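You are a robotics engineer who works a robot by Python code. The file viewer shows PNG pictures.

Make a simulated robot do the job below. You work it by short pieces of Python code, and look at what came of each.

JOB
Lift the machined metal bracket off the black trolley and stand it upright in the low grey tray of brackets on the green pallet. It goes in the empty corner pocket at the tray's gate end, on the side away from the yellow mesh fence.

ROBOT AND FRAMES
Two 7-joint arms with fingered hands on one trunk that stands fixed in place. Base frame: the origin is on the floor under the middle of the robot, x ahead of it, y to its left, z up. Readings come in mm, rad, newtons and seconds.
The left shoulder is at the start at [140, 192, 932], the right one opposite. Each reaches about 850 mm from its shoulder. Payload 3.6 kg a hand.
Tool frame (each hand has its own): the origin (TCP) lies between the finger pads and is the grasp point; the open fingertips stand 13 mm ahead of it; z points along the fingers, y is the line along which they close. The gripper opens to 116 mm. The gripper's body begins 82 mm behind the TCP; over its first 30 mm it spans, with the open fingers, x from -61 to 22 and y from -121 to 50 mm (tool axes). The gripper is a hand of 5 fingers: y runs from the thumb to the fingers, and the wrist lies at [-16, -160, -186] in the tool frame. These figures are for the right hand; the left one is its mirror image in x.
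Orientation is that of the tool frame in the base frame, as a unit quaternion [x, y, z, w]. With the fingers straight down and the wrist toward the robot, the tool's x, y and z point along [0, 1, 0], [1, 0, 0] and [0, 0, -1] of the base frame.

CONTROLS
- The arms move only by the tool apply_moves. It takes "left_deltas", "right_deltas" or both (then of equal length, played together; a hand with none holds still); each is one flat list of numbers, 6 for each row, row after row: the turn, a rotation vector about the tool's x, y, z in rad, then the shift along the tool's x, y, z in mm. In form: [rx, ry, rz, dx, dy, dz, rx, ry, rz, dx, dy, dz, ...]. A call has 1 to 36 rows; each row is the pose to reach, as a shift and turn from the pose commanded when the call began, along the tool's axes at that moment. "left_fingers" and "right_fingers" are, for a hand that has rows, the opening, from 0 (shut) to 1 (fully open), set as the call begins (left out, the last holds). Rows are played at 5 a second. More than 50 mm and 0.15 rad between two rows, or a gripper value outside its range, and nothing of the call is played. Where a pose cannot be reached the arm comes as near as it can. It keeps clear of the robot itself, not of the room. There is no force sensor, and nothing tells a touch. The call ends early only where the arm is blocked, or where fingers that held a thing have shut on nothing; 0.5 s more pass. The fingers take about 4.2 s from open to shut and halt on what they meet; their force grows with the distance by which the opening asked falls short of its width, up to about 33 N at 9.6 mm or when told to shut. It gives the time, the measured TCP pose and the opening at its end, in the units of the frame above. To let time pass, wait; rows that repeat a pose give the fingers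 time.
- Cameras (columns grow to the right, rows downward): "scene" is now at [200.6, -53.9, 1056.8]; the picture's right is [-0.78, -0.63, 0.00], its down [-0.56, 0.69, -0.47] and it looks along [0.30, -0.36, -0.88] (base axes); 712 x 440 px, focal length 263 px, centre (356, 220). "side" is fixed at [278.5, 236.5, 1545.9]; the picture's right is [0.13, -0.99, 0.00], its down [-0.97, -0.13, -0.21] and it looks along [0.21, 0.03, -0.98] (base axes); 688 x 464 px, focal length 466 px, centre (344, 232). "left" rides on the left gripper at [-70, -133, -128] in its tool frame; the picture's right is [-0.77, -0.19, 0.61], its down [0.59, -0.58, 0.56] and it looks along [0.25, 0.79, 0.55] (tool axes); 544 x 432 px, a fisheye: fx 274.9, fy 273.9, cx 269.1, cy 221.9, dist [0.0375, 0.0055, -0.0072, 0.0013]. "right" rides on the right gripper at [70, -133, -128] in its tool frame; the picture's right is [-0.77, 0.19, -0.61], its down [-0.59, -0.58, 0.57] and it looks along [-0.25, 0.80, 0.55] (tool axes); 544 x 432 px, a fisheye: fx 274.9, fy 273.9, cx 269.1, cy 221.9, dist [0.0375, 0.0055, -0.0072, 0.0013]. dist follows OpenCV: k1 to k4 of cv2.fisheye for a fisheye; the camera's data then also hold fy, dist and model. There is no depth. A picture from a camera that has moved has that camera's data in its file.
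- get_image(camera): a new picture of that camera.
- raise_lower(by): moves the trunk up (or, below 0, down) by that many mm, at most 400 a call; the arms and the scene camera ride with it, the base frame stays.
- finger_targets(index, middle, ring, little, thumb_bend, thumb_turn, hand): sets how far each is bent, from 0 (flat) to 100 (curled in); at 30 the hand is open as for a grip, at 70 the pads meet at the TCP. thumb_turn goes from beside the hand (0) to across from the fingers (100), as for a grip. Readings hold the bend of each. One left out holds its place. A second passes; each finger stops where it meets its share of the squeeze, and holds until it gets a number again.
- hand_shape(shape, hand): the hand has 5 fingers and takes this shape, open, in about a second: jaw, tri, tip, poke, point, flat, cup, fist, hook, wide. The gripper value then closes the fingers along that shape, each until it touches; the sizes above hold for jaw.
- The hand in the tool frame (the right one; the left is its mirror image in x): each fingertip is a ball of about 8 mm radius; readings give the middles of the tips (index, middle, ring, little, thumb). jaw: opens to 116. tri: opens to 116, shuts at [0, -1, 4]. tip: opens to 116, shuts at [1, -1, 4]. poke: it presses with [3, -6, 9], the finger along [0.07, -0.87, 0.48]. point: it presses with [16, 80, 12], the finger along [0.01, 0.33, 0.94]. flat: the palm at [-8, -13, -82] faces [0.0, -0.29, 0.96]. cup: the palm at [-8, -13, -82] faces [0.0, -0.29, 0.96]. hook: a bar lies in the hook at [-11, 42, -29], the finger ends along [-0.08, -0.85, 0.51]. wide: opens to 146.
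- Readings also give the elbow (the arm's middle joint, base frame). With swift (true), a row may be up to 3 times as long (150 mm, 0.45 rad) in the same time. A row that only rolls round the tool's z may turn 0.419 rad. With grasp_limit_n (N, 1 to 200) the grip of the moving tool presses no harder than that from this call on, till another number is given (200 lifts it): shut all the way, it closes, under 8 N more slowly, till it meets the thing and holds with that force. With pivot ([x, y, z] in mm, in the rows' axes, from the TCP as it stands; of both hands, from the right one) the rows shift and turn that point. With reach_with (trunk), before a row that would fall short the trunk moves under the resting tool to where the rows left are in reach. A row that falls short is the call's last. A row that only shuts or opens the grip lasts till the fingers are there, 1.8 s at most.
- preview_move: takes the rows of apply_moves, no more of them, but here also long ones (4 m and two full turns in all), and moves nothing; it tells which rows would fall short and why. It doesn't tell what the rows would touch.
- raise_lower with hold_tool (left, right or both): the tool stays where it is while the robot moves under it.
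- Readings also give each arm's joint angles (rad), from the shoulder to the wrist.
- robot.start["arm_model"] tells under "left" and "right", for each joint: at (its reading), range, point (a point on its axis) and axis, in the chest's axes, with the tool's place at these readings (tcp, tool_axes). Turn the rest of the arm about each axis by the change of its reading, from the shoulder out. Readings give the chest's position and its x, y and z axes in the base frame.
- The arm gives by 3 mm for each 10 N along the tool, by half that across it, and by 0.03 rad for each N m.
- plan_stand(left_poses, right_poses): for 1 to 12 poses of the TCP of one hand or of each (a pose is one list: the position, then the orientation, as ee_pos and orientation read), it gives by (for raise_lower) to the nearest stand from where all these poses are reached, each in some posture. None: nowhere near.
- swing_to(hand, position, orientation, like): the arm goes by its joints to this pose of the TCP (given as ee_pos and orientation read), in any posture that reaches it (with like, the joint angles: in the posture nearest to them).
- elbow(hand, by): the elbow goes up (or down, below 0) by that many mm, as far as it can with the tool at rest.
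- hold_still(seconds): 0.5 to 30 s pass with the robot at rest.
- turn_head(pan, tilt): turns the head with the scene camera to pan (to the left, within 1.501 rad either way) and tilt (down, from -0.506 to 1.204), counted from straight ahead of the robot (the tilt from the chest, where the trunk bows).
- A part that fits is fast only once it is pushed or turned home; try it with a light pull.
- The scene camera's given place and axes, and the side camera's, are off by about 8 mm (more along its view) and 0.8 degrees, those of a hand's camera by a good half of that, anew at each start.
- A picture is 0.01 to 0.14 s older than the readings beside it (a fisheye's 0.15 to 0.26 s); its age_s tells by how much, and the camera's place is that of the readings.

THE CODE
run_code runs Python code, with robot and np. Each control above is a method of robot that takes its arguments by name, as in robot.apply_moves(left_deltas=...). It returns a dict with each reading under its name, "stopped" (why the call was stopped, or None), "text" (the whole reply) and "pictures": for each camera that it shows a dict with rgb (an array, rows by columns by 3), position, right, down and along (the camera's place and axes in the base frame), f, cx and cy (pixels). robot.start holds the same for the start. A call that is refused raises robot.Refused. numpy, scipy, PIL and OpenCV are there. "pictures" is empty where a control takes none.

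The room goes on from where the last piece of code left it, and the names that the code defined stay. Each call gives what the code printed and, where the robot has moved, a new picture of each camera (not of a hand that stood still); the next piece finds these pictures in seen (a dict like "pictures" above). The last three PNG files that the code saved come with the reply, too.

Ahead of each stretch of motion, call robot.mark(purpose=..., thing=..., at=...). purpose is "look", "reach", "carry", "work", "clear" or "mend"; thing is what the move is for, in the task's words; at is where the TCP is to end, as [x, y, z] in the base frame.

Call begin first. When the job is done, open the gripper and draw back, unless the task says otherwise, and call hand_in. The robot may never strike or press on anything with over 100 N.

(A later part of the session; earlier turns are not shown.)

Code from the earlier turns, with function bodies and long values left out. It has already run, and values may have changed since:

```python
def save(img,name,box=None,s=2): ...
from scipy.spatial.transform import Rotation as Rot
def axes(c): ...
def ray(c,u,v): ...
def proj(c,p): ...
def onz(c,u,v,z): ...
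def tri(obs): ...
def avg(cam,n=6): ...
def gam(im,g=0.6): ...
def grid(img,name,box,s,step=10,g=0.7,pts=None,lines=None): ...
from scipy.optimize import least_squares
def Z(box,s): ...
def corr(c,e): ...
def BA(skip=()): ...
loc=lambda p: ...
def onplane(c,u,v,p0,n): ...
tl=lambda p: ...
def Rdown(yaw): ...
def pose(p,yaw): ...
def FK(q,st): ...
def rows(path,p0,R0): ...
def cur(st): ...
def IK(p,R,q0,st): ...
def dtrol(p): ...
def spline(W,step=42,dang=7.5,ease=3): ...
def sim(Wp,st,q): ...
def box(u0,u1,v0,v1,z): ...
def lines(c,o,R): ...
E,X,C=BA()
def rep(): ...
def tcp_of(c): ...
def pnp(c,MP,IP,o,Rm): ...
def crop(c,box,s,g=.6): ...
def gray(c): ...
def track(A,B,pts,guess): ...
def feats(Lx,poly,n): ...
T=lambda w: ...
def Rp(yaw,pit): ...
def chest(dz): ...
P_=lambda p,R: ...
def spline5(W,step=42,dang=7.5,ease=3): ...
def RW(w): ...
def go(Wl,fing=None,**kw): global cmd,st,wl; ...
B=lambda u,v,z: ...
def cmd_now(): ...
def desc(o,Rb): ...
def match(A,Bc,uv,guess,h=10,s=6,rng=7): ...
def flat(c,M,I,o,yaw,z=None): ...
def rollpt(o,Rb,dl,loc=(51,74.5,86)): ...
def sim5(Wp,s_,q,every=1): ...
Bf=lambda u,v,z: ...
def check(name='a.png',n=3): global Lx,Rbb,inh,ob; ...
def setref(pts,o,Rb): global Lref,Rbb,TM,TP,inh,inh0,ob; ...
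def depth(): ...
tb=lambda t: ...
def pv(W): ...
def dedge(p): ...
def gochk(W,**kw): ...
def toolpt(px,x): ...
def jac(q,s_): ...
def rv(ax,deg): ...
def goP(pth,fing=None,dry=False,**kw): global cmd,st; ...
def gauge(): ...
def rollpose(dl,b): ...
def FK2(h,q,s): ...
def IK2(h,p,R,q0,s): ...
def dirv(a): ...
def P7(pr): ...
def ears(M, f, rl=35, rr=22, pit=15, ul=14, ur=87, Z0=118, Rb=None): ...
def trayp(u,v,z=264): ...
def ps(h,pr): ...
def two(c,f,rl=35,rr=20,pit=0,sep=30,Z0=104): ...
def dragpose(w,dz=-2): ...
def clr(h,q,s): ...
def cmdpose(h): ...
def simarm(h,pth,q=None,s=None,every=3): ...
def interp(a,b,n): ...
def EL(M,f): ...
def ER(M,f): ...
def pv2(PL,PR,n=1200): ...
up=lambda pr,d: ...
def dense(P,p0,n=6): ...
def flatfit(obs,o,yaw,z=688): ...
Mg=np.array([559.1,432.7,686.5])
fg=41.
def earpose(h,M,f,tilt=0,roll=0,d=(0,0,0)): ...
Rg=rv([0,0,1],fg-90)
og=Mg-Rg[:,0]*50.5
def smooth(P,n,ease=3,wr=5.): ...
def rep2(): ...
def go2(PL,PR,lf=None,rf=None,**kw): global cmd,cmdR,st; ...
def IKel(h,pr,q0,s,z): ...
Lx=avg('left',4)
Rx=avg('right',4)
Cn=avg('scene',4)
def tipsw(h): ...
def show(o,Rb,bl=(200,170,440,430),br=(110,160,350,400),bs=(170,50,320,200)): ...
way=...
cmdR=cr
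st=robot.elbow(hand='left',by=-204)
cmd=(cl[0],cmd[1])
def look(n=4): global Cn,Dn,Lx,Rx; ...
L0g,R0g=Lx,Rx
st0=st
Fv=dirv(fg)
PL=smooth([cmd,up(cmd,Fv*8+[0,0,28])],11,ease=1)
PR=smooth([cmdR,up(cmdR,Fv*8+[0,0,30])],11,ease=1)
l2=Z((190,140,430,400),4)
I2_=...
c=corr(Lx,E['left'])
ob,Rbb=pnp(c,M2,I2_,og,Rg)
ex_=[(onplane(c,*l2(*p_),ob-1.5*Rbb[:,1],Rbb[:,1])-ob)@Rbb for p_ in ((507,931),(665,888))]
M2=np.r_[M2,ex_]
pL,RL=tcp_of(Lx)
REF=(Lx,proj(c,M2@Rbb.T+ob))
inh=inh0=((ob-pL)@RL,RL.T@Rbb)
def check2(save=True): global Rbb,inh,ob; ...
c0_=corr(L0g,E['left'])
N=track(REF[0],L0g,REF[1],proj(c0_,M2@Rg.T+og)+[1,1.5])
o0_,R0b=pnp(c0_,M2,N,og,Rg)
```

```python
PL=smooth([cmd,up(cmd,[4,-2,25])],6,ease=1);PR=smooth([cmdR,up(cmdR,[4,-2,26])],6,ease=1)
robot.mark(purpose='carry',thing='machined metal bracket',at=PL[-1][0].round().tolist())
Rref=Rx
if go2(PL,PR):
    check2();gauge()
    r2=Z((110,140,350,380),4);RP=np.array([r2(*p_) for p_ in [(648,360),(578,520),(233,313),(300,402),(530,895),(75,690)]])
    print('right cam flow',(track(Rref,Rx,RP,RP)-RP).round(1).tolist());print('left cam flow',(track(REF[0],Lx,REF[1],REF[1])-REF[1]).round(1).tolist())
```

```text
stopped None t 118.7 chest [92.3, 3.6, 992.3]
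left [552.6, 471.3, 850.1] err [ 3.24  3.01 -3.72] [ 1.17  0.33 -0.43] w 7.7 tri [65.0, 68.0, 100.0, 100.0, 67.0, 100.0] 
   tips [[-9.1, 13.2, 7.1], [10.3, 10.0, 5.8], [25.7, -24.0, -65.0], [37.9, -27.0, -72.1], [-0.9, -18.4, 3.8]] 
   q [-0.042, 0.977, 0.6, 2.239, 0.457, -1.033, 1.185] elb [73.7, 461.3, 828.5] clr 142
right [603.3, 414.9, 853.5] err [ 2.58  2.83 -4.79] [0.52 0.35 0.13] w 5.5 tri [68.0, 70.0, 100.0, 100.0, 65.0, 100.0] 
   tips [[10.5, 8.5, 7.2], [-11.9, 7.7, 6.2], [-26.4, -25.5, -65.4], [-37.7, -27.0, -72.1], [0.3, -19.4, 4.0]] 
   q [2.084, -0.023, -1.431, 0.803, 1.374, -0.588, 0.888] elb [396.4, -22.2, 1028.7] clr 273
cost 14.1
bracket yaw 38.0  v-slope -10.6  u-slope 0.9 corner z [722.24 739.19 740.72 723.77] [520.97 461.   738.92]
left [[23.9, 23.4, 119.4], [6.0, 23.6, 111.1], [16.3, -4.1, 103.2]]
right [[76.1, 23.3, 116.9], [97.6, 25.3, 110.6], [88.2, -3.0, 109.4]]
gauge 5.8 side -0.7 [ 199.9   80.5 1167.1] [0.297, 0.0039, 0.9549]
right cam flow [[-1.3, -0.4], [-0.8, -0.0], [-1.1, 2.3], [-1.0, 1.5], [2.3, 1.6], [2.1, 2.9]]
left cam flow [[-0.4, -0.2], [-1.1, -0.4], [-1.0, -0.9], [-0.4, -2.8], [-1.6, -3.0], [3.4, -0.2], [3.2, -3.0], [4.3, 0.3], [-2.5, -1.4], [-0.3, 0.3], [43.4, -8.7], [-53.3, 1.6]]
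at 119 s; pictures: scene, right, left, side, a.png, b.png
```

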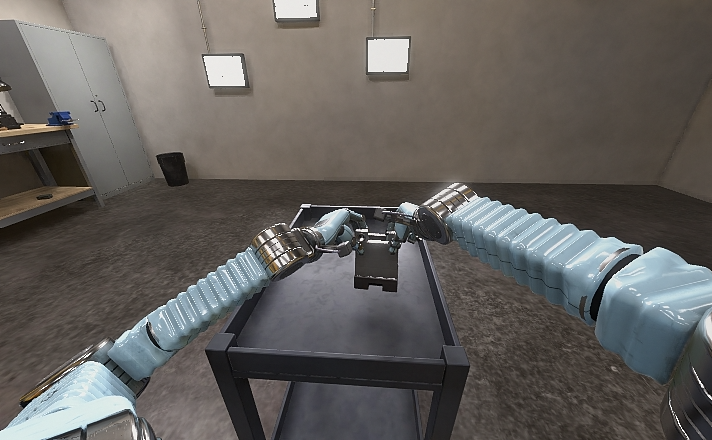

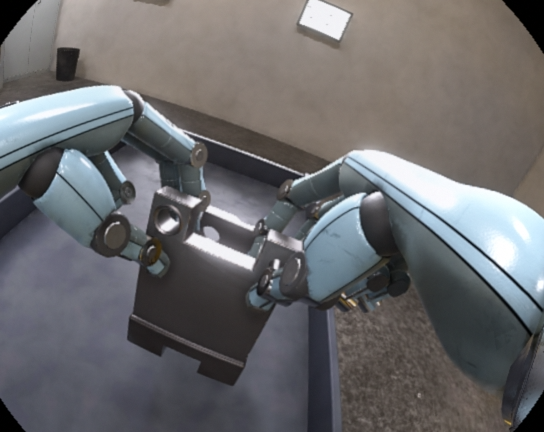

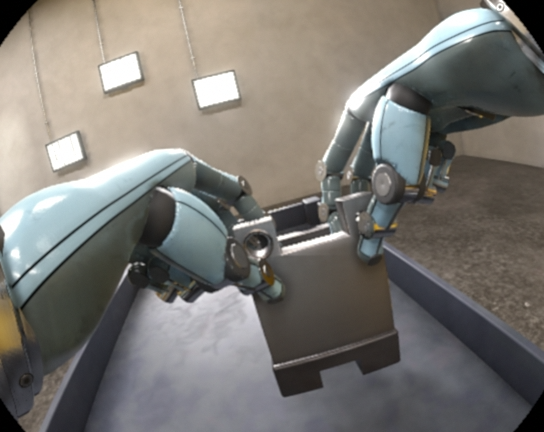

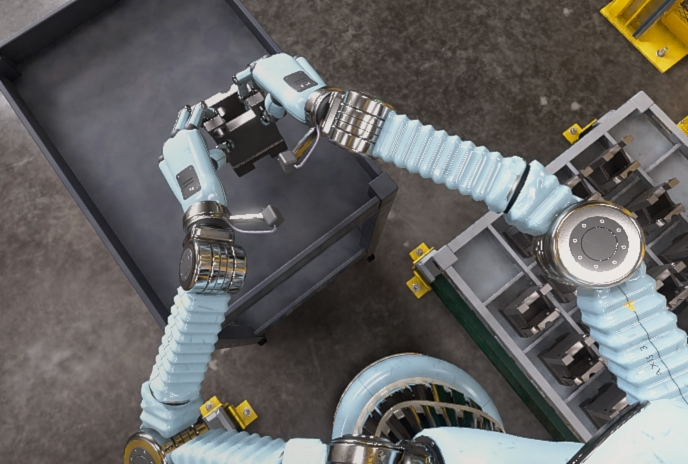

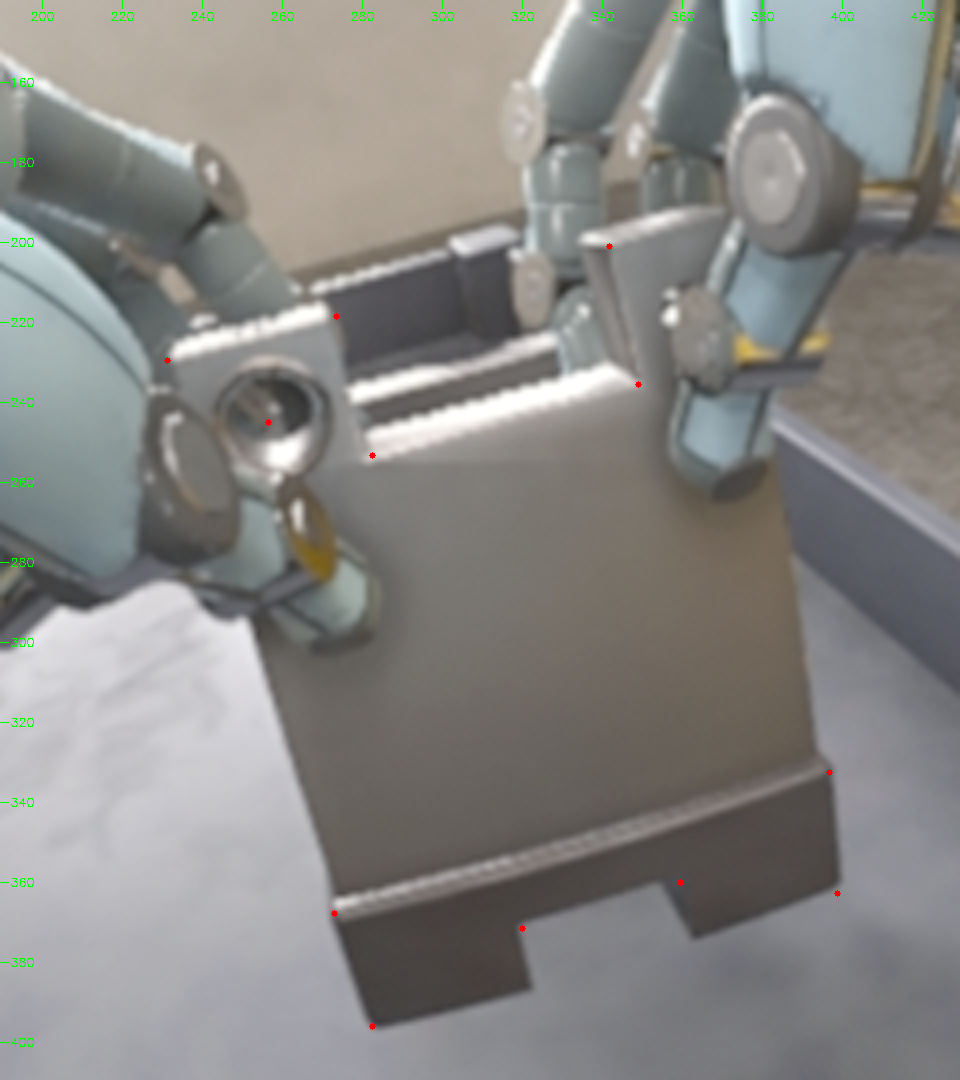

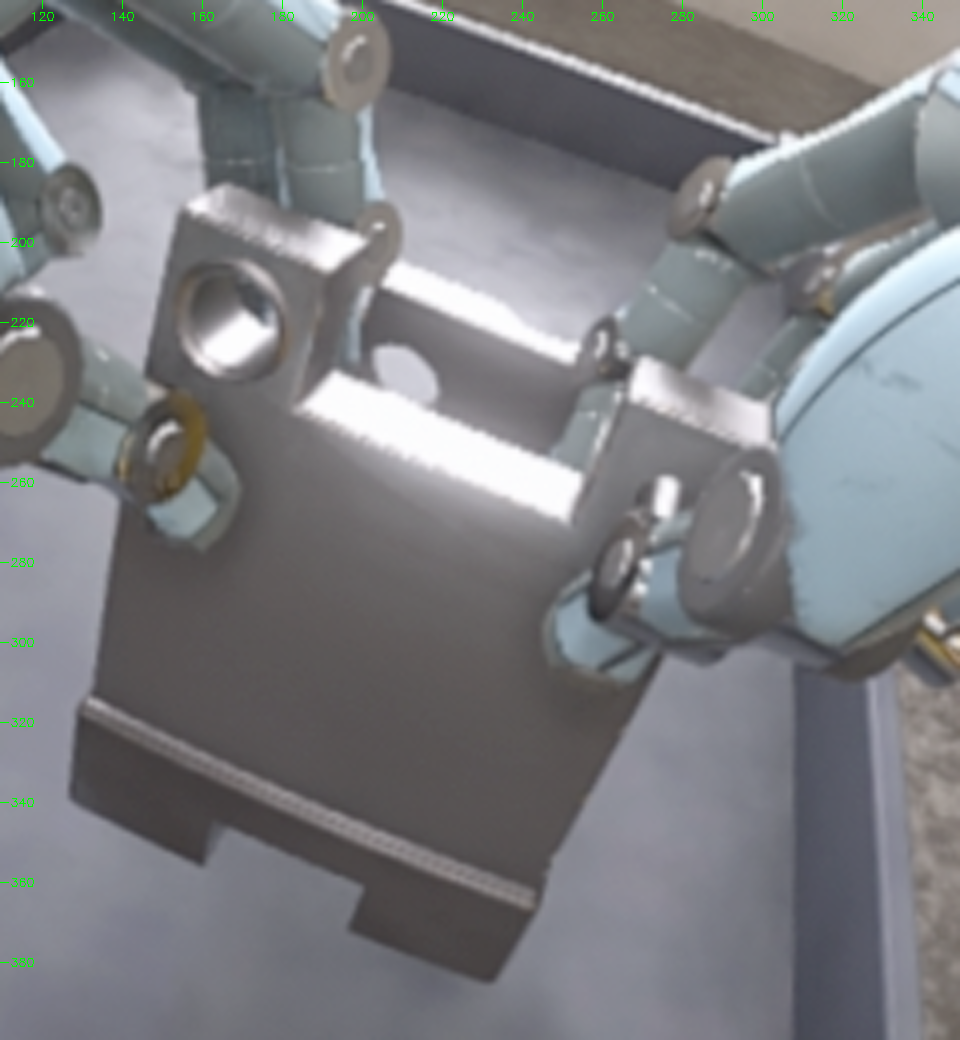

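```python
HL,HR=cmd,up(cmdR,[0,0,-1.5]);H0=(HL[0]+HR[0])/2;print(H0,'bracket centre rel',(ob+Rbb@[51,45,0]-H0)@Rg,'B edge rel',(ob+Rbb@[51,91,0]-H0)@Rg)
def hold(w):
    Q=rv([0,0,1],w[3]-fg);return [(np.array(w[:3])+Q@(p_-H0),Q@R_) for p_,R_ in (HL,HR)]
def both(W): 
    P=[hold(w) for w in W];return [a for a,_ in P],[b for _,b in P]
wn=list(H0)+[fg]
pk=trayp(70,104,0);print(pk)
way=[wn,[585,425,902,37],[618,345,916,25],[665,170,916,5],[668,-20,908,-14],[645,-125,865,-23],[570,-175,720,-34],[512,-140,610,-40],[pk[0],pk[1],520,-43],[pk[0],pk[1],392,-43]]
CW=spline5(way,step=25,dang=4,ease=0);PL,PR=both(CW)
simarm('left',PL,every=4);simarm('right',PR,every=4)
print(pv2(*both(CW[::2])))
```

```text
[575.04 440.18 855.3 ] bracket centre rel [   2.05   14.51 -123.87] B edge rel [   4.42   59.67 -132.3 ]
[476.62 -96.42   0.  ]
l 0 [553. 465. 878.] e 0.0 elb [ 81. 471. 838.] wr [331. 413. 971.] clr 150 [-0.04  1.02  0.65  2.26  0.52 -1.05  1.18]
l 4 [595. 393. 914.] e 0.0 elb [129. 489. 875.] wr [ 367.  391. 1007.] clr 153 [ 0.12  1.18  0.54  2.22  0.7  -1.01  1.15]
l 8 [635. 302. 915.] e 0.0 elb [188. 485. 885.] wr [ 411.  346. 1007.] clr 145 [ 0.39  1.23  0.23  2.18  0.72 -0.96  1.15]
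l 12 [661. 206. 915.] e 0.0 elb [253. 459. 877.] wr [ 449.  290. 1007.] clr 135 [ 0.69  1.15 -0.05  2.14  0.72 -0.97  1.1 ]
l 16 [670. 107. 912.] e 0.0 elb [309. 419. 865.] wr [ 476.  228. 1005.] clr 123 [ 0.91  1.01 -0.26  2.1   0.72 -0.98  1.04]
l 20 [677.   7. 905.] e 0.0 elb [358. 363. 857.] wr [505. 158. 998.] clr 115 [ 1.08  0.82 -0.43  1.99  0.7  -0.96  0.97]
l 24 [661. -84. 869.] e 0.0 elb [377. 310. 834.] wr [511.  88. 962.] clr 94 [ 1.12  0.64 -0.57  1.91  0.61 -0.9   0.94]
l 28 [ 625. -129.  790.] e 0.0 elb [354. 296. 796.] wr [497.  60. 883.] clr 68 [ 1.01  0.57 -0.69  1.86  0.55 -0.72  0.86]
l 32 [ 583. -142.  703.] e 0.0 elb [321. 302. 765.] wr [474.  58. 796.] clr 66 [ 0.88  0.55 -0.81  1.8   0.52 -0.5   0.76]
l 36 [ 541. -114.  619.] e 0.0 elb [293. 334. 761.] wr [448.  94. 712.] clr 62 [ 0.79  0.65 -0.97  1.73  0.56 -0.21  0.68]
l 40 [505. -72. 539.] e 0.0 elb [282. 355. 767.] wr [424. 142. 632.] clr 57 [ 0.77  0.73 -1.17  1.57  0.56  0.11  0.67]
l 44 [502. -68. 440.] e 0.0 elb [287. 298. 739.] wr [422. 146. 533.] clr 88 [ 0.8   0.53 -1.33  1.09  0.5   0.43  0.72]
l 46 [502. -68. 391.] e 0.1 elb [287. 240. 722.] wr [422. 146. 483.] clr 101 [ 0.82  0.34 -1.41  0.67  0.46  0.66  0.81]
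r 0 [603. 407. 881.] e 0.0 elb [ 407.  -28. 1051.] wr [ 516.  240. 1039.] clr 297 [ 2.13  0.04 -1.44  0.89  1.33 -0.62  0.99]
r 4 [631. 326. 917.] e 0.0 elb [ 426.  -95. 1094.] wr [ 509.  182. 1075.] clr 333 [ 2.19  0.29 -1.48  1.24  1.13 -0.78  1.41]
r 8 [657. 229. 917.] e 0.0 elb [ 434. -165. 1108.] wr [ 508.  113. 1075.] clr 340 [ 2.17  0.52 -1.52  1.51  1.   -0.93  1.66]
r 12 [669. 131. 917.] e 0.0 elb [ 426. -233. 1117.] wr [ 501.   43. 1075.] clr 359 [ 2.15  0.74 -1.54  1.74  0.94 -1.05  1.81]
r 16 [665.  31. 915.] e 0.0 elb [ 403. -299. 1123.] wr [ 484.  -25. 1073.] clr 389 [ 2.14  0.96 -1.57  1.95  0.9  -1.17  1.93]
r 20 [659. -67. 908.] e 0.0 elb [ 369. -358. 1120.] wr [ 471.  -93. 1066.] clr 424 [ 2.11  1.18 -1.6   2.1   0.87 -1.23  1.99]
r 24 [ 634. -155.  872.] e 0.0 elb [ 327. -410. 1104.] wr [ 445. -156. 1029.] clr 447 [ 2.02  1.39 -1.66  2.26  0.75 -1.25  2.08]
r 28 [ 589. -196.  793.] e 0.0 elb [ 322. -426. 1069.] wr [ 401. -174.  951.] clr 427 [ 1.84  1.42 -1.75  2.41  0.48 -1.39  2.33]
r 32 [ 541. -206.  706.] e 0.0 elb [ 346. -415. 1010.] wr [ 356. -165.  864.] clr 403 [ 1.61  1.28 -1.85  2.45  0.22 -1.6   2.58]
r 36 [ 494. -174.  622.] e 0.0 elb [ 377. -366.  918.] wr [ 313. -120.  780.] clr 371 [ 1.38  0.97 -1.9   2.34  0.1  -1.86  2.77]
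r 40 [ 454. -129.  542.] e 0.1 elb [ 380. -297.  837.] wr [277. -64. 700.] clr 352 [ 1.24  0.66 -1.96  2.1   0.1  -1.98  2.93]
r 44 [ 451. -125.  443.] e 0.0 elb [ 348. -272.  783.] wr [274. -59. 601.] clr 350 [ 1.09  0.52 -1.99  1.72  0.01 -1.79  2.97]
r 46 [ 451. -125.  393.] e 0.0 elb [ 324. -258.  755.] wr [274. -59. 551.] clr 350 [ 0.99  0.44 -1.97  1.5  -0.05 -1.66  2.97]
every row is in reach
at 119 s; pictures: scene, side
```

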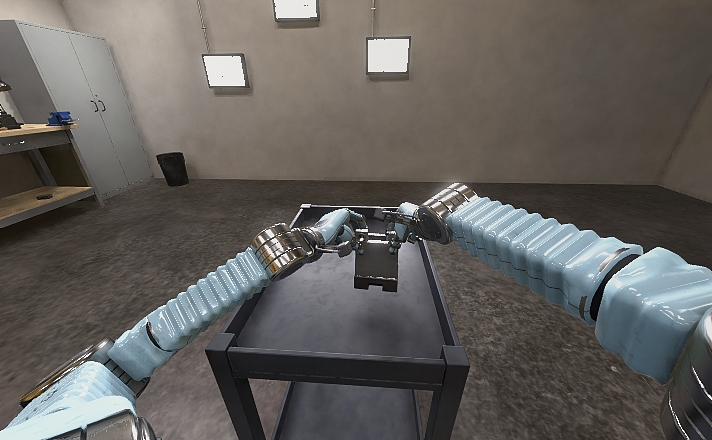

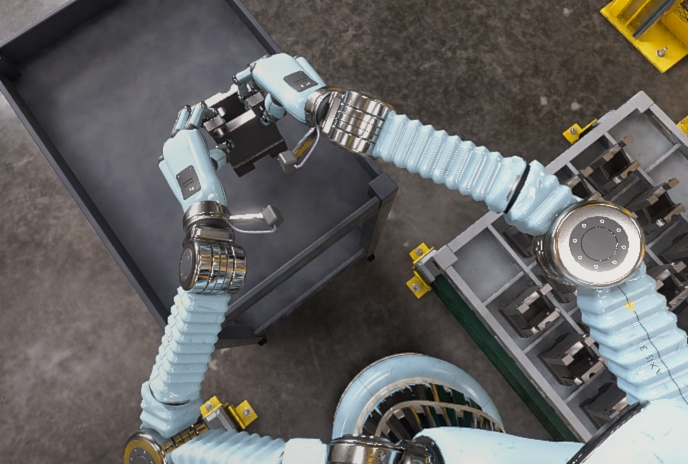

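```python
W1=spline5([wn,[583,428,898,38],[612,352,916,26]],step=20,dang=2.8,ease=3);print(len(W1))
def flows():
    print('right cam flow',(track(Rref,Rx,RP,RP)-RP).round(1)[:4].tolist());print('left cam flow',(track(REF[0],Lx,REF[1],REF[1])-REF[1]).round(1)[[0,1,2,3,9]].tolist())
    e=[np.array(st[h+'_ee_pos'])-c_[0] for h,c_ in (('left',cmd),('right',cmdR))];print('right-left error in bracket axes',(e[1]-e[0])@Rbb)
I2_=np.array([l2(*p_) for p_ in [(170,360),(330,318),(364,463),(639,384),(610,243),(334,911),(830,770),(371,1027),(841,884),(272,420),(519,922),(678,880)]])
c=corr(Lx,E['left']);ob,Rbb=pnp(c,M2,I2_,ob,Rbb);desc(ob,Rbb)
pL,RL=tcp_of(Lx);REF=(Lx,proj(c,M2@Rbb.T+ob));inh=inh0=((ob-pL)@RL,RL.T@Rbb);RP=track(Rref,Rx,RP,RP);Rref=Rx
robot.mark(purpose='carry',thing='machined metal bracket',at=W1[-1][:3].round().tolist())
if go2(*both(W1)): wn=list(W1[-1]);check2();flows()
```

```text
10
rms 0.9
bracket yaw 37.9  v-slope -9.8  u-slope 1.1 corner z [723.44 739.16 741.06 725.35] [521.79 461.37 738.9 ]
stopped None t 121.3 chest [91.8, 3.0, 993.0]
left [598.6, 386.8, 909.7] err [ 4.13  1.01 -4.81] [ 1.05  0.36 -0.82] w 7.6 tri [65.0, 68.0, 100.0, 100.0, 67.0, 100.0] 
   tips [[-9.1, 13.2, 7.1], [10.3, 10.0, 5.8], [25.7, -24.0, -65.0], [37.9, -27.0, -72.1], [-0.9, -18.4, 3.8]] 
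   q [0.14, 1.194, 0.511, 2.208, 0.712, -1.018, 1.15] elb [131.7, 486.6, 878.9] clr 153
right [634.8, 321.6, 913.4] err [ 5.27  3.39 -4.09] [0.38 0.17 0.34] w 5.4 tri [68.0, 70.0, 100.0, 100.0, 65.0, 100.0] 
   tips [[10.5, 8.5, 7.2], [-11.9, 7.7, 6.2], [-26.4, -25.5, -65.4], [-37.7, -27.0, -72.1], [0.3, -19.4, 4.0]] 
   q [2.197, 0.297, -1.508, 1.236, 1.145, -0.777, 1.429] elb [421.6, -101.1, 1097.3] clr 331
cost 11.3
bracket yaw 24.0  v-slope -10.0  u-slope 1.1 corner z [782.82 798.81 800.71 784.72] [564.15 383.88 798.55]
left [[24.5, 25.9, 119.3], [6.6, 26.2, 111.1], [16.5, -1.7, 103.4]]
right [[75.4, 27.5, 117.1], [96.9, 28.8, 110.8], [86.8, 0.8, 109.8]]
right cam flow [[0.0, 0.0], [0.0, 0.0], [0.0, 0.0], [0.0, 0.0]]
left cam flow [[0.9, 0.5], [-4.9, -6.8], [3.4, 2.3], [-0.1, -1.1], [0.2, 0.6]]
right-left error in bracket axes [-1.69  1.86  1.1 ]
at 121 s; pictures: scene, right, left, side, a.png, b.png
```

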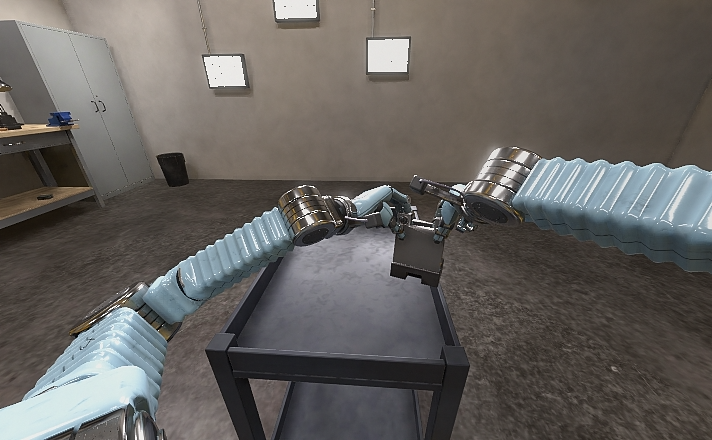

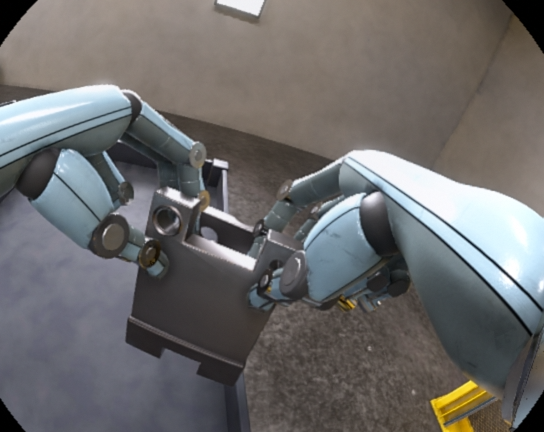

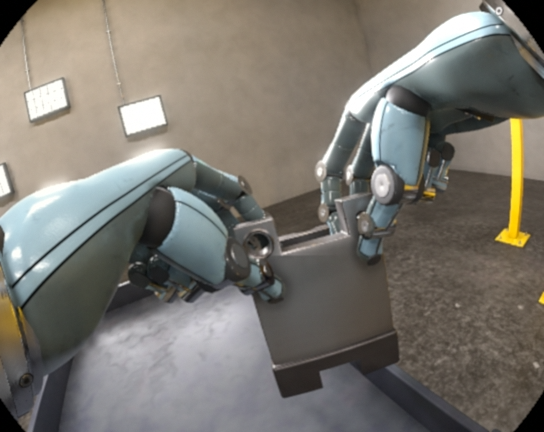

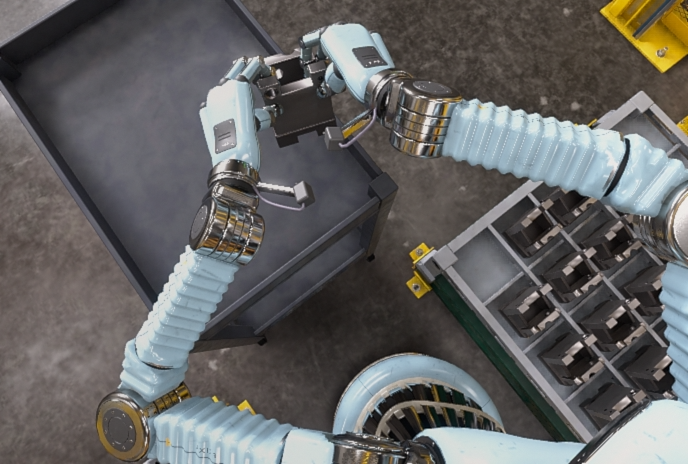

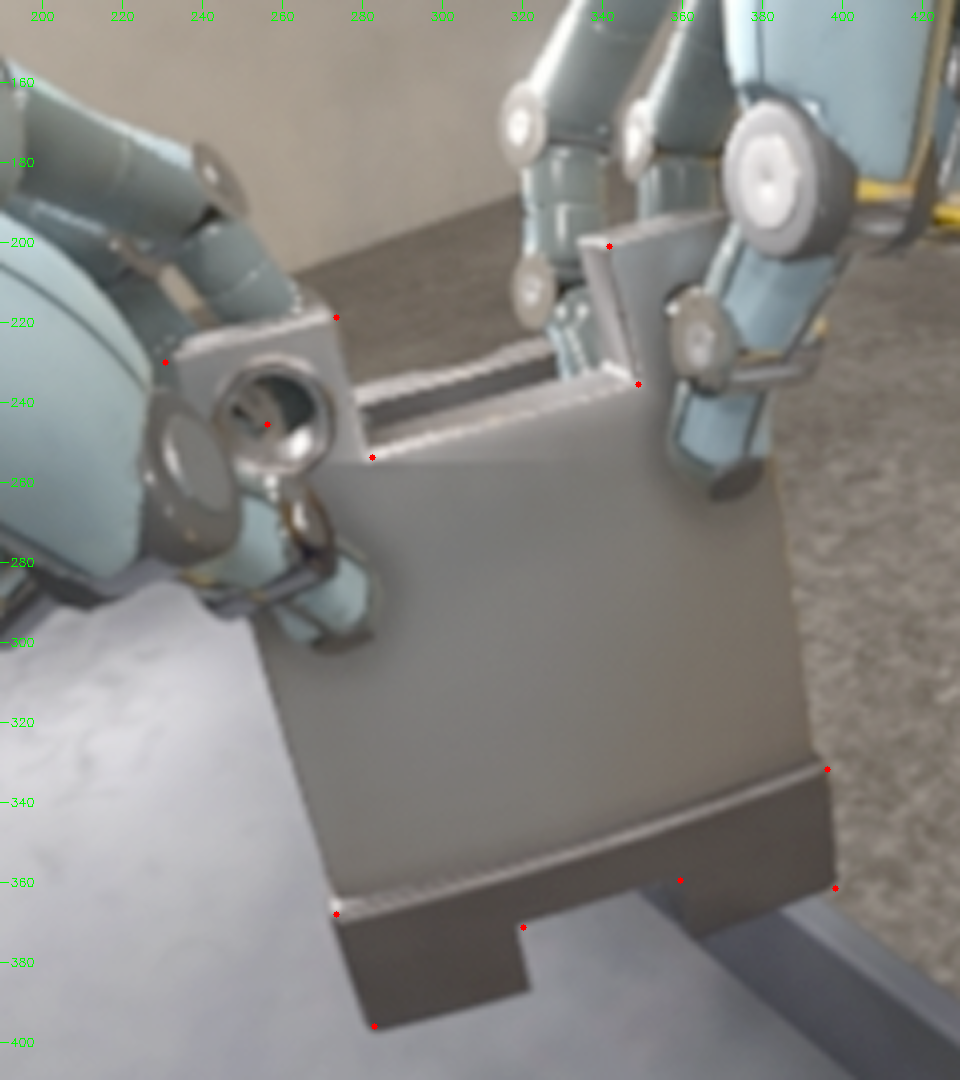

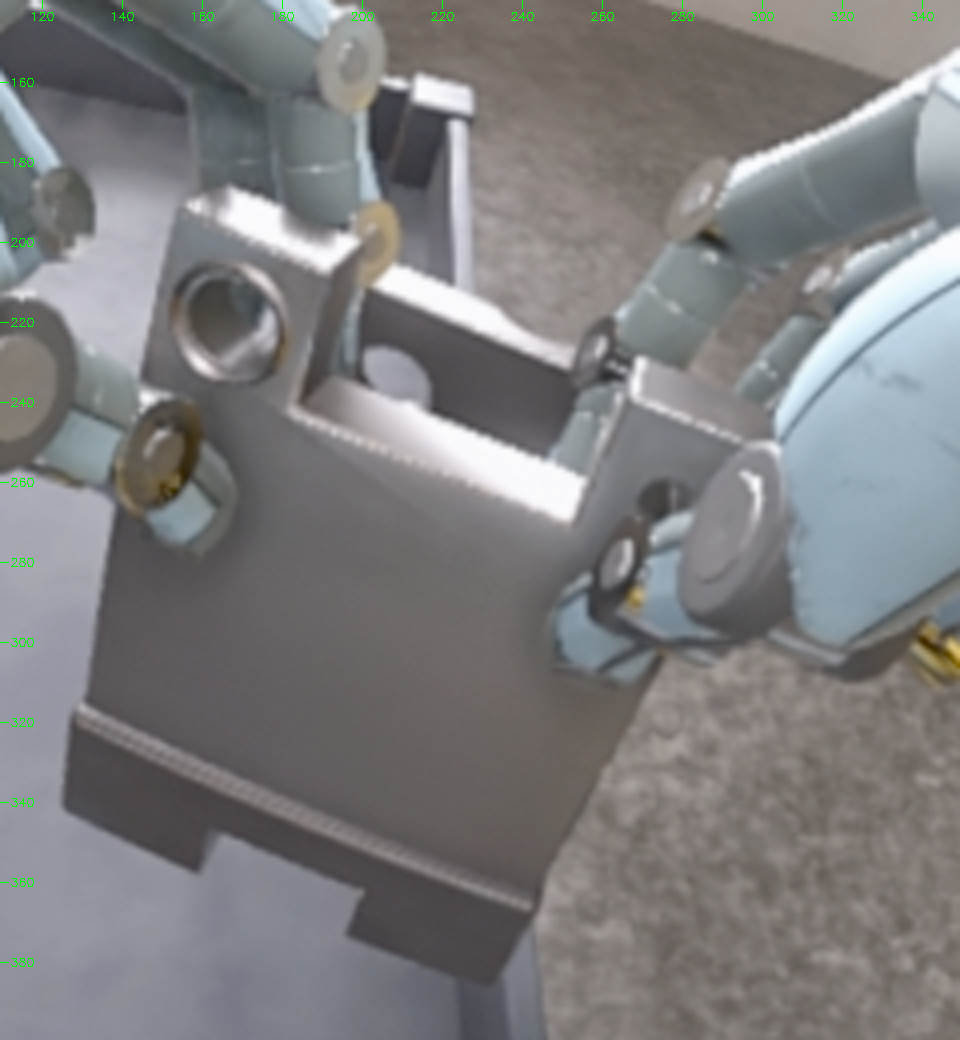

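```python
way=[wn,[662,170,916,5],[668,-20,908,-14],[645,-130,870,-23],[570,-175,720,-34],[512,-140,610,-40],[pk[0],pk[1],520,-43],[pk[0],pk[1],392,-43]]
CW=spline5(way,step=25,dang=4,ease=0);PL,PR=both(CW)
q0=IKel('right',cmdR,st['right_joint angles'],st,965);print(q0);simarm('right',PR,q0,every=4)
robot.mark(purpose='carry',thing='machined metal bracket',at=cmdR[0].round().tolist())
st=robot.elbow(hand='right',by=-130);rep2();print(cmdpose('right')[0],cmdR[0],cmdpose('left')[0],cmd[0]);check2()
```

```text
[ 1.76  0.1  -0.79  1.26  0.64 -1.22  1.04]
r 0 [637. 294. 917.] e 0.0 elb [435. -98. 960.] wr [ 505.  159. 1075.] clr 316 [ 1.74  0.15 -0.79  1.33  0.61 -1.27  1.08]
r 4 [661. 198. 917.] e 0.0 elb [ 443. -161.  944.] wr [ 506.   90. 1075.] clr 337 [ 1.64  0.33 -0.75  1.57  0.56 -1.43  1.2 ]
r 8 [666.  98. 917.] e 0.0 elb [ 438. -224.  931.] wr [ 493.   21. 1075.] clr 367 [ 1.53  0.51 -0.7   1.8   0.53 -1.6   1.3 ]
r 12 [663.  -1. 913.] e 0.0 elb [ 421. -287.  921.] wr [ 479.  -47. 1071.] clr 400 [ 1.42  0.68 -0.62  1.98  0.53 -1.72  1.37]
r 16 [654. -98. 902.] e 0.0 elb [ 386. -350.  910.] wr [ 466. -116. 1060.] clr 436 [ 1.27  0.87 -0.51  2.12  0.55 -1.75  1.41]
r 20 [ 622. -176.  856.] e 0.0 elb [ 327. -406.  887.] wr [ 433. -169. 1014.] clr 449 [ 1.01  1.02 -0.42  2.28  0.5  -1.73  1.5 ]
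r 24 [ 576. -203.  771.] e 0.0 elb [ 271. -427.  848.] wr [ 389. -176.  929.] clr 423 [ 0.74  1.04 -0.49  2.41  0.25 -1.71  1.66]
r 28 [ 528. -200.  684.] e 0.0 elb [ 227. -417.  801.] wr [ 344. -156.  842.] clr 394 [ 0.55  0.95 -0.7   2.42 -0.1  -1.72  1.8 ]
r 32 [ 483. -165.  601.] e 0.0 elb [ 197. -376.  748.] wr [ 303. -107.  759.] clr 365 [ 0.46  0.76 -0.93  2.28 -0.43 -1.75  1.93]
r 36 [ 451. -125.  518.] e 0.0 elb [ 175. -329.  712.] wr [274. -59. 675.] clr 350 [ 0.41  0.58 -1.09  2.01 -0.62 -1.7   2.08]
r 40 [ 451. -125.  418.] e 0.0 elb [ 170. -300.  699.] wr [274. -59. 576.] clr 350 [ 0.41  0.48 -1.14  1.61 -0.67 -1.47  2.3 ]
r 41 [ 451. -125.  393.] e 0.0 elb [ 171. -289.  695.] wr [274. -59. 551.] clr 350 [ 0.41  0.44 -1.16  1.49 -0.69 -1.42  2.36]
stopped None t 122.8 chest [91.2, 2.5, 992.2]
left [599.0, 386.7, 909.5] err [ 4.53  0.91 -5.01] [ 1.09  0.32 -0.66] w 7.6 tri [65.0, 68.0, 100.0, 100.0, 67.0, 100.0] 
   tips [[-9.1, 13.2, 7.1], [10.3, 10.0, 5.8], [25.7, -24.0, -65.0], [37.9, -27.0, -72.1], [-0.9, -18.4, 3.8]] 
   q [0.14, 1.196, 0.513, 2.208, 0.716, -1.018, 1.148] elb [129.8, 487.3, 878.2] clr 153
right [635.1, 321.2, 912.9] err [ 5.57  2.99 -4.59] [0.56 0.21 0.21] w 5.4 tri [68.0, 70.0, 100.0, 100.0, 65.0, 100.0] 
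   tips [[10.5, 8.5, 7.2], [-11.9, 7.7, 6.2], [-26.4, -25.5, -65.4], [-37.7, -27.0, -72.1], [0.3, -19.4, 4.0]] 
   q [1.772, 0.089, -0.784, 1.222, 0.646, -1.204, 1.025] elb [425.7, -77.5, 965.1] clr 310
vs reading [-0.67 -0.12 -0.03]
vs reading [-0.97 -0.01  0.64]
[629.95 318.28 917.52] [629.53 318.21 917.49] [594.68 385.65 914.14] [594.47 385.79 914.51]
cost 9.9
bracket yaw 23.7  v-slope -10.0  u-slope 0.8 corner z [782.61 798.63 800.11 784.09] [564.17 384.39 798.37]
left [[24.5, 26.1, 119.4], [6.6, 26.3, 111.1], [16.7, -1.5, 103.5]]
right [[75.6, 27.8, 117.1], [97.0, 29.3, 110.9], [87.2, 1.2, 110.0]]
at 123 s; pictures: scene, side, a.png, b.png
```

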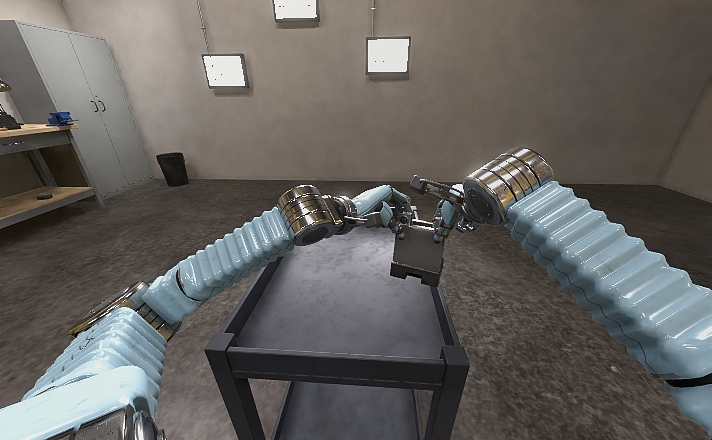

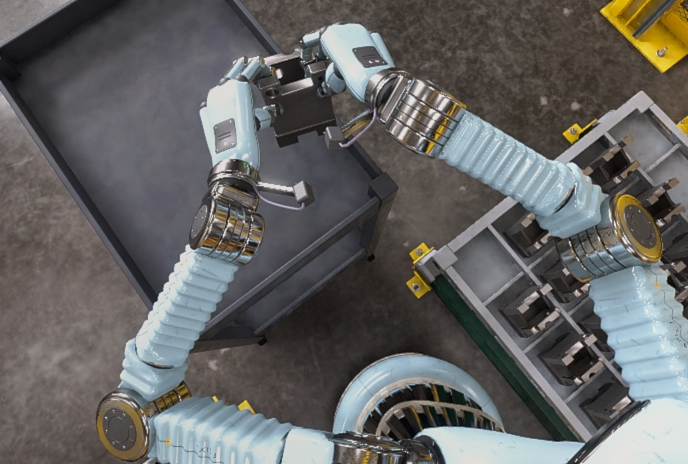

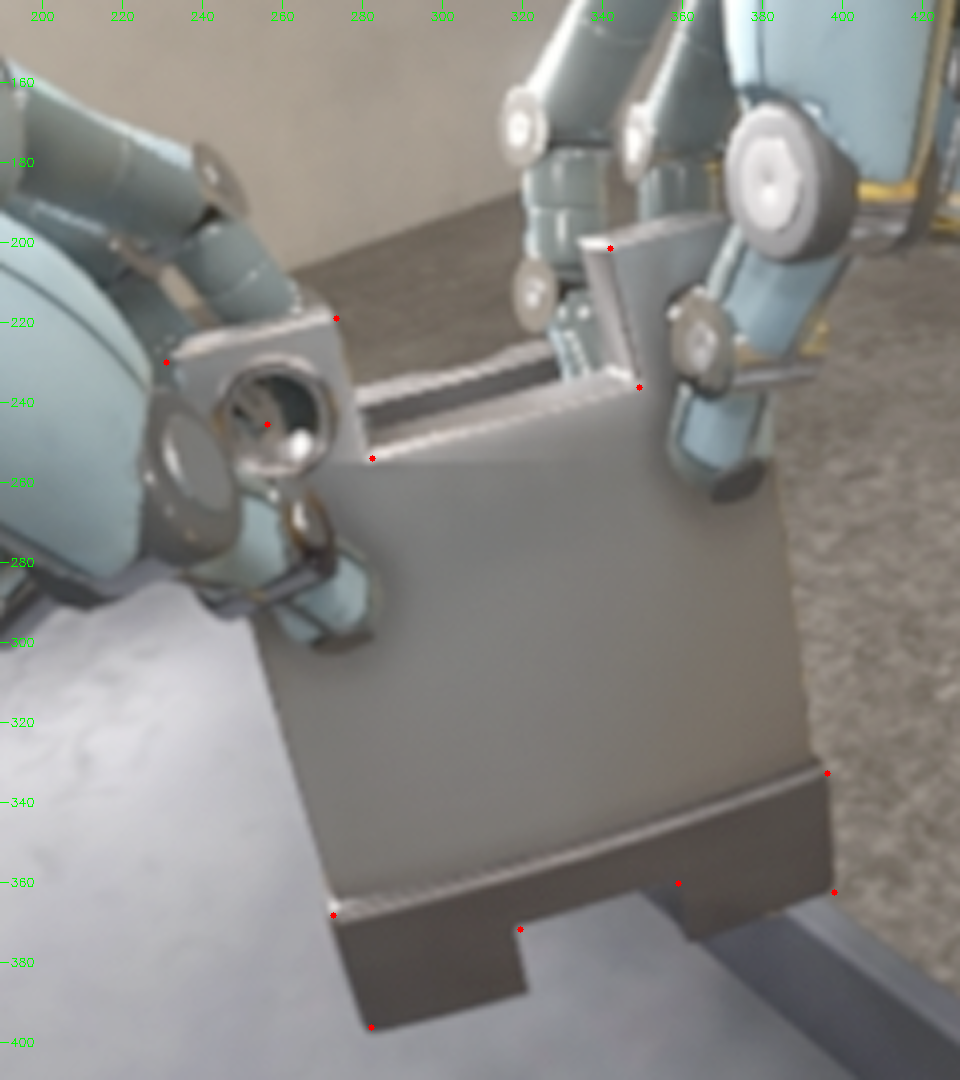

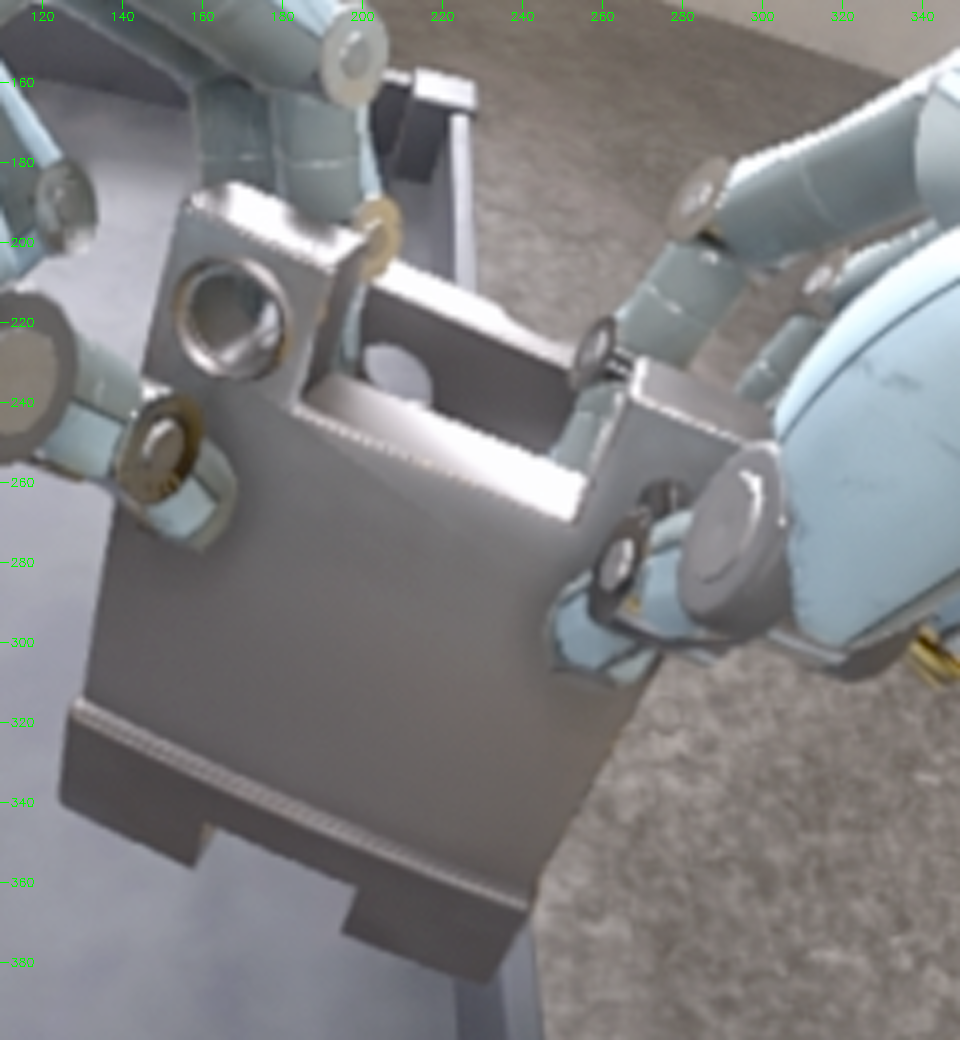

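```python
W2=spline5([wn,[660,170,916,5],[668,0,910,-12],[655,-115,888,-22]],step=24,dang=3,ease=3);print(len(W2))
PL,PR=both(W2);_,m1=simarm('left',PL,every=6);_,m2=simarm('right',PR,every=6)
if min(m1,m2)>90:
    robot.mark(purpose='carry',thing='machined metal bracket',at=W2[-1][:3].round().tolist())
    if go2(PL,PR): wn=list(W2[-1]);check2()
```

```text
23
l 0 [597. 380. 915.] e 0.0 elb [133. 488. 875.] wr [ 369.  385. 1007.] clr 151 [ 0.14  1.19  0.51  2.22  0.71 -1.    1.14]
l 6 [643. 264. 915.] e 0.0 elb [211. 476. 882.] wr [ 423.  324. 1007.] clr 141 [ 0.51  1.21  0.12  2.18  0.72 -0.96  1.14]
l 12 [667. 123. 913.] e 0.0 elb [299. 425. 867.] wr [ 470.  238. 1006.] clr 125 [ 0.88  1.03 -0.22  2.11  0.72 -0.98  1.05]
l 18 [674. -21. 900.] e 0.0 elb [366. 346. 854.] wr [509. 137. 993.] clr 112 [ 1.11  0.77 -0.47  1.96  0.68 -0.95  0.95]
l 22 [668. -79. 887.] e 0.0 elb [382. 311. 847.] wr [517.  92. 979.] clr 105 [ 1.16  0.66 -0.55  1.89  0.65 -0.91  0.92]
r 0 [631. 312. 917.] e 0.0 elb [431. -85. 963.] wr [ 505.  172. 1075.] clr 313 [ 1.76  0.11 -0.78  1.28  0.63 -1.23  1.05]
r 6 [660. 190. 917.] e 0.0 elb [ 443. -166.  942.] wr [ 503.   84. 1075.] clr 339 [ 1.63  0.34 -0.75  1.6   0.55 -1.45  1.21]
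r 12 [664.  47. 916.] e 0.0 elb [ 430. -257.  925.] wr [ 485.  -15. 1073.] clr 384 [ 1.48  0.6  -0.66  1.9   0.52 -1.67  1.34]
r 18 [654. -94. 903.] e 0.0 elb [ 388. -347.  910.] wr [ 466. -113. 1061.] clr 434 [ 1.28  0.85 -0.51  2.11  0.54 -1.76  1.41]
r 22 [ 642. -151.  889.] e 0.0 elb [ 356. -385.  902.] wr [ 453. -153. 1047.] clr 454 [ 1.16  0.97 -0.43  2.19  0.55 -1.76  1.43]
stopped None t 127.9 chest [92.5, -1.7, 992.8]
left [671.9, -77.4, 882.1] err [ 3.51  1.96 -4.41] [ 1.19  0.42 -0.65] w 7.9 tri [65.0, 67.0, 100.0, 100.0, 67.0, 100.0] 
   tips [[-9.1, 13.2, 7.1], [10.1, 10.7, 7.4], [25.7, -24.0, -65.0], [37.9, -27.0, -72.1], [-0.9, -18.4, 3.8]] 
   q [1.173, 0.675, -0.567, 1.874, 0.675, -0.909, 0.927] elb [379.5, 312.1, 854.4] clr 112
right [644.8, -150.8, 885.7] err [ 3.19 -0.16 -3.79] [0.39 0.05 0.25] w 4.9 tri [68.0, 70.0, 100.0, 100.0, 65.0, 100.0] 
   tips [[10.5, 8.5, 7.2], [-12.0, 5.7, 6.4], [-26.4, -25.5, -65.4], [-37.7, -27.0, -72.1], [0.5, -19.2, 3.9]] 
   q [1.168, 0.967, -0.459, 2.18, 0.552, -1.751, 1.452] elb [357.4, -385.9, 906.1] clr 453
cost 22.1
bracket yaw -25.1  v-slope -9.4  u-slope 1.0 corner z [755.57 770.6  772.3  757.26] [647.86 -57.43 770.36]
left [[20.5, 24.9, 119.3], [3.5, 26.1, 110.2], [13.1, -3.0, 103.7]]
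right [[75.2, 26.1, 117.0], [96.8, 26.0, 110.1], [87.0, -0.2, 110.3]]
at 128 s; pictures: scene, right, left, side, a.png, b.png
```

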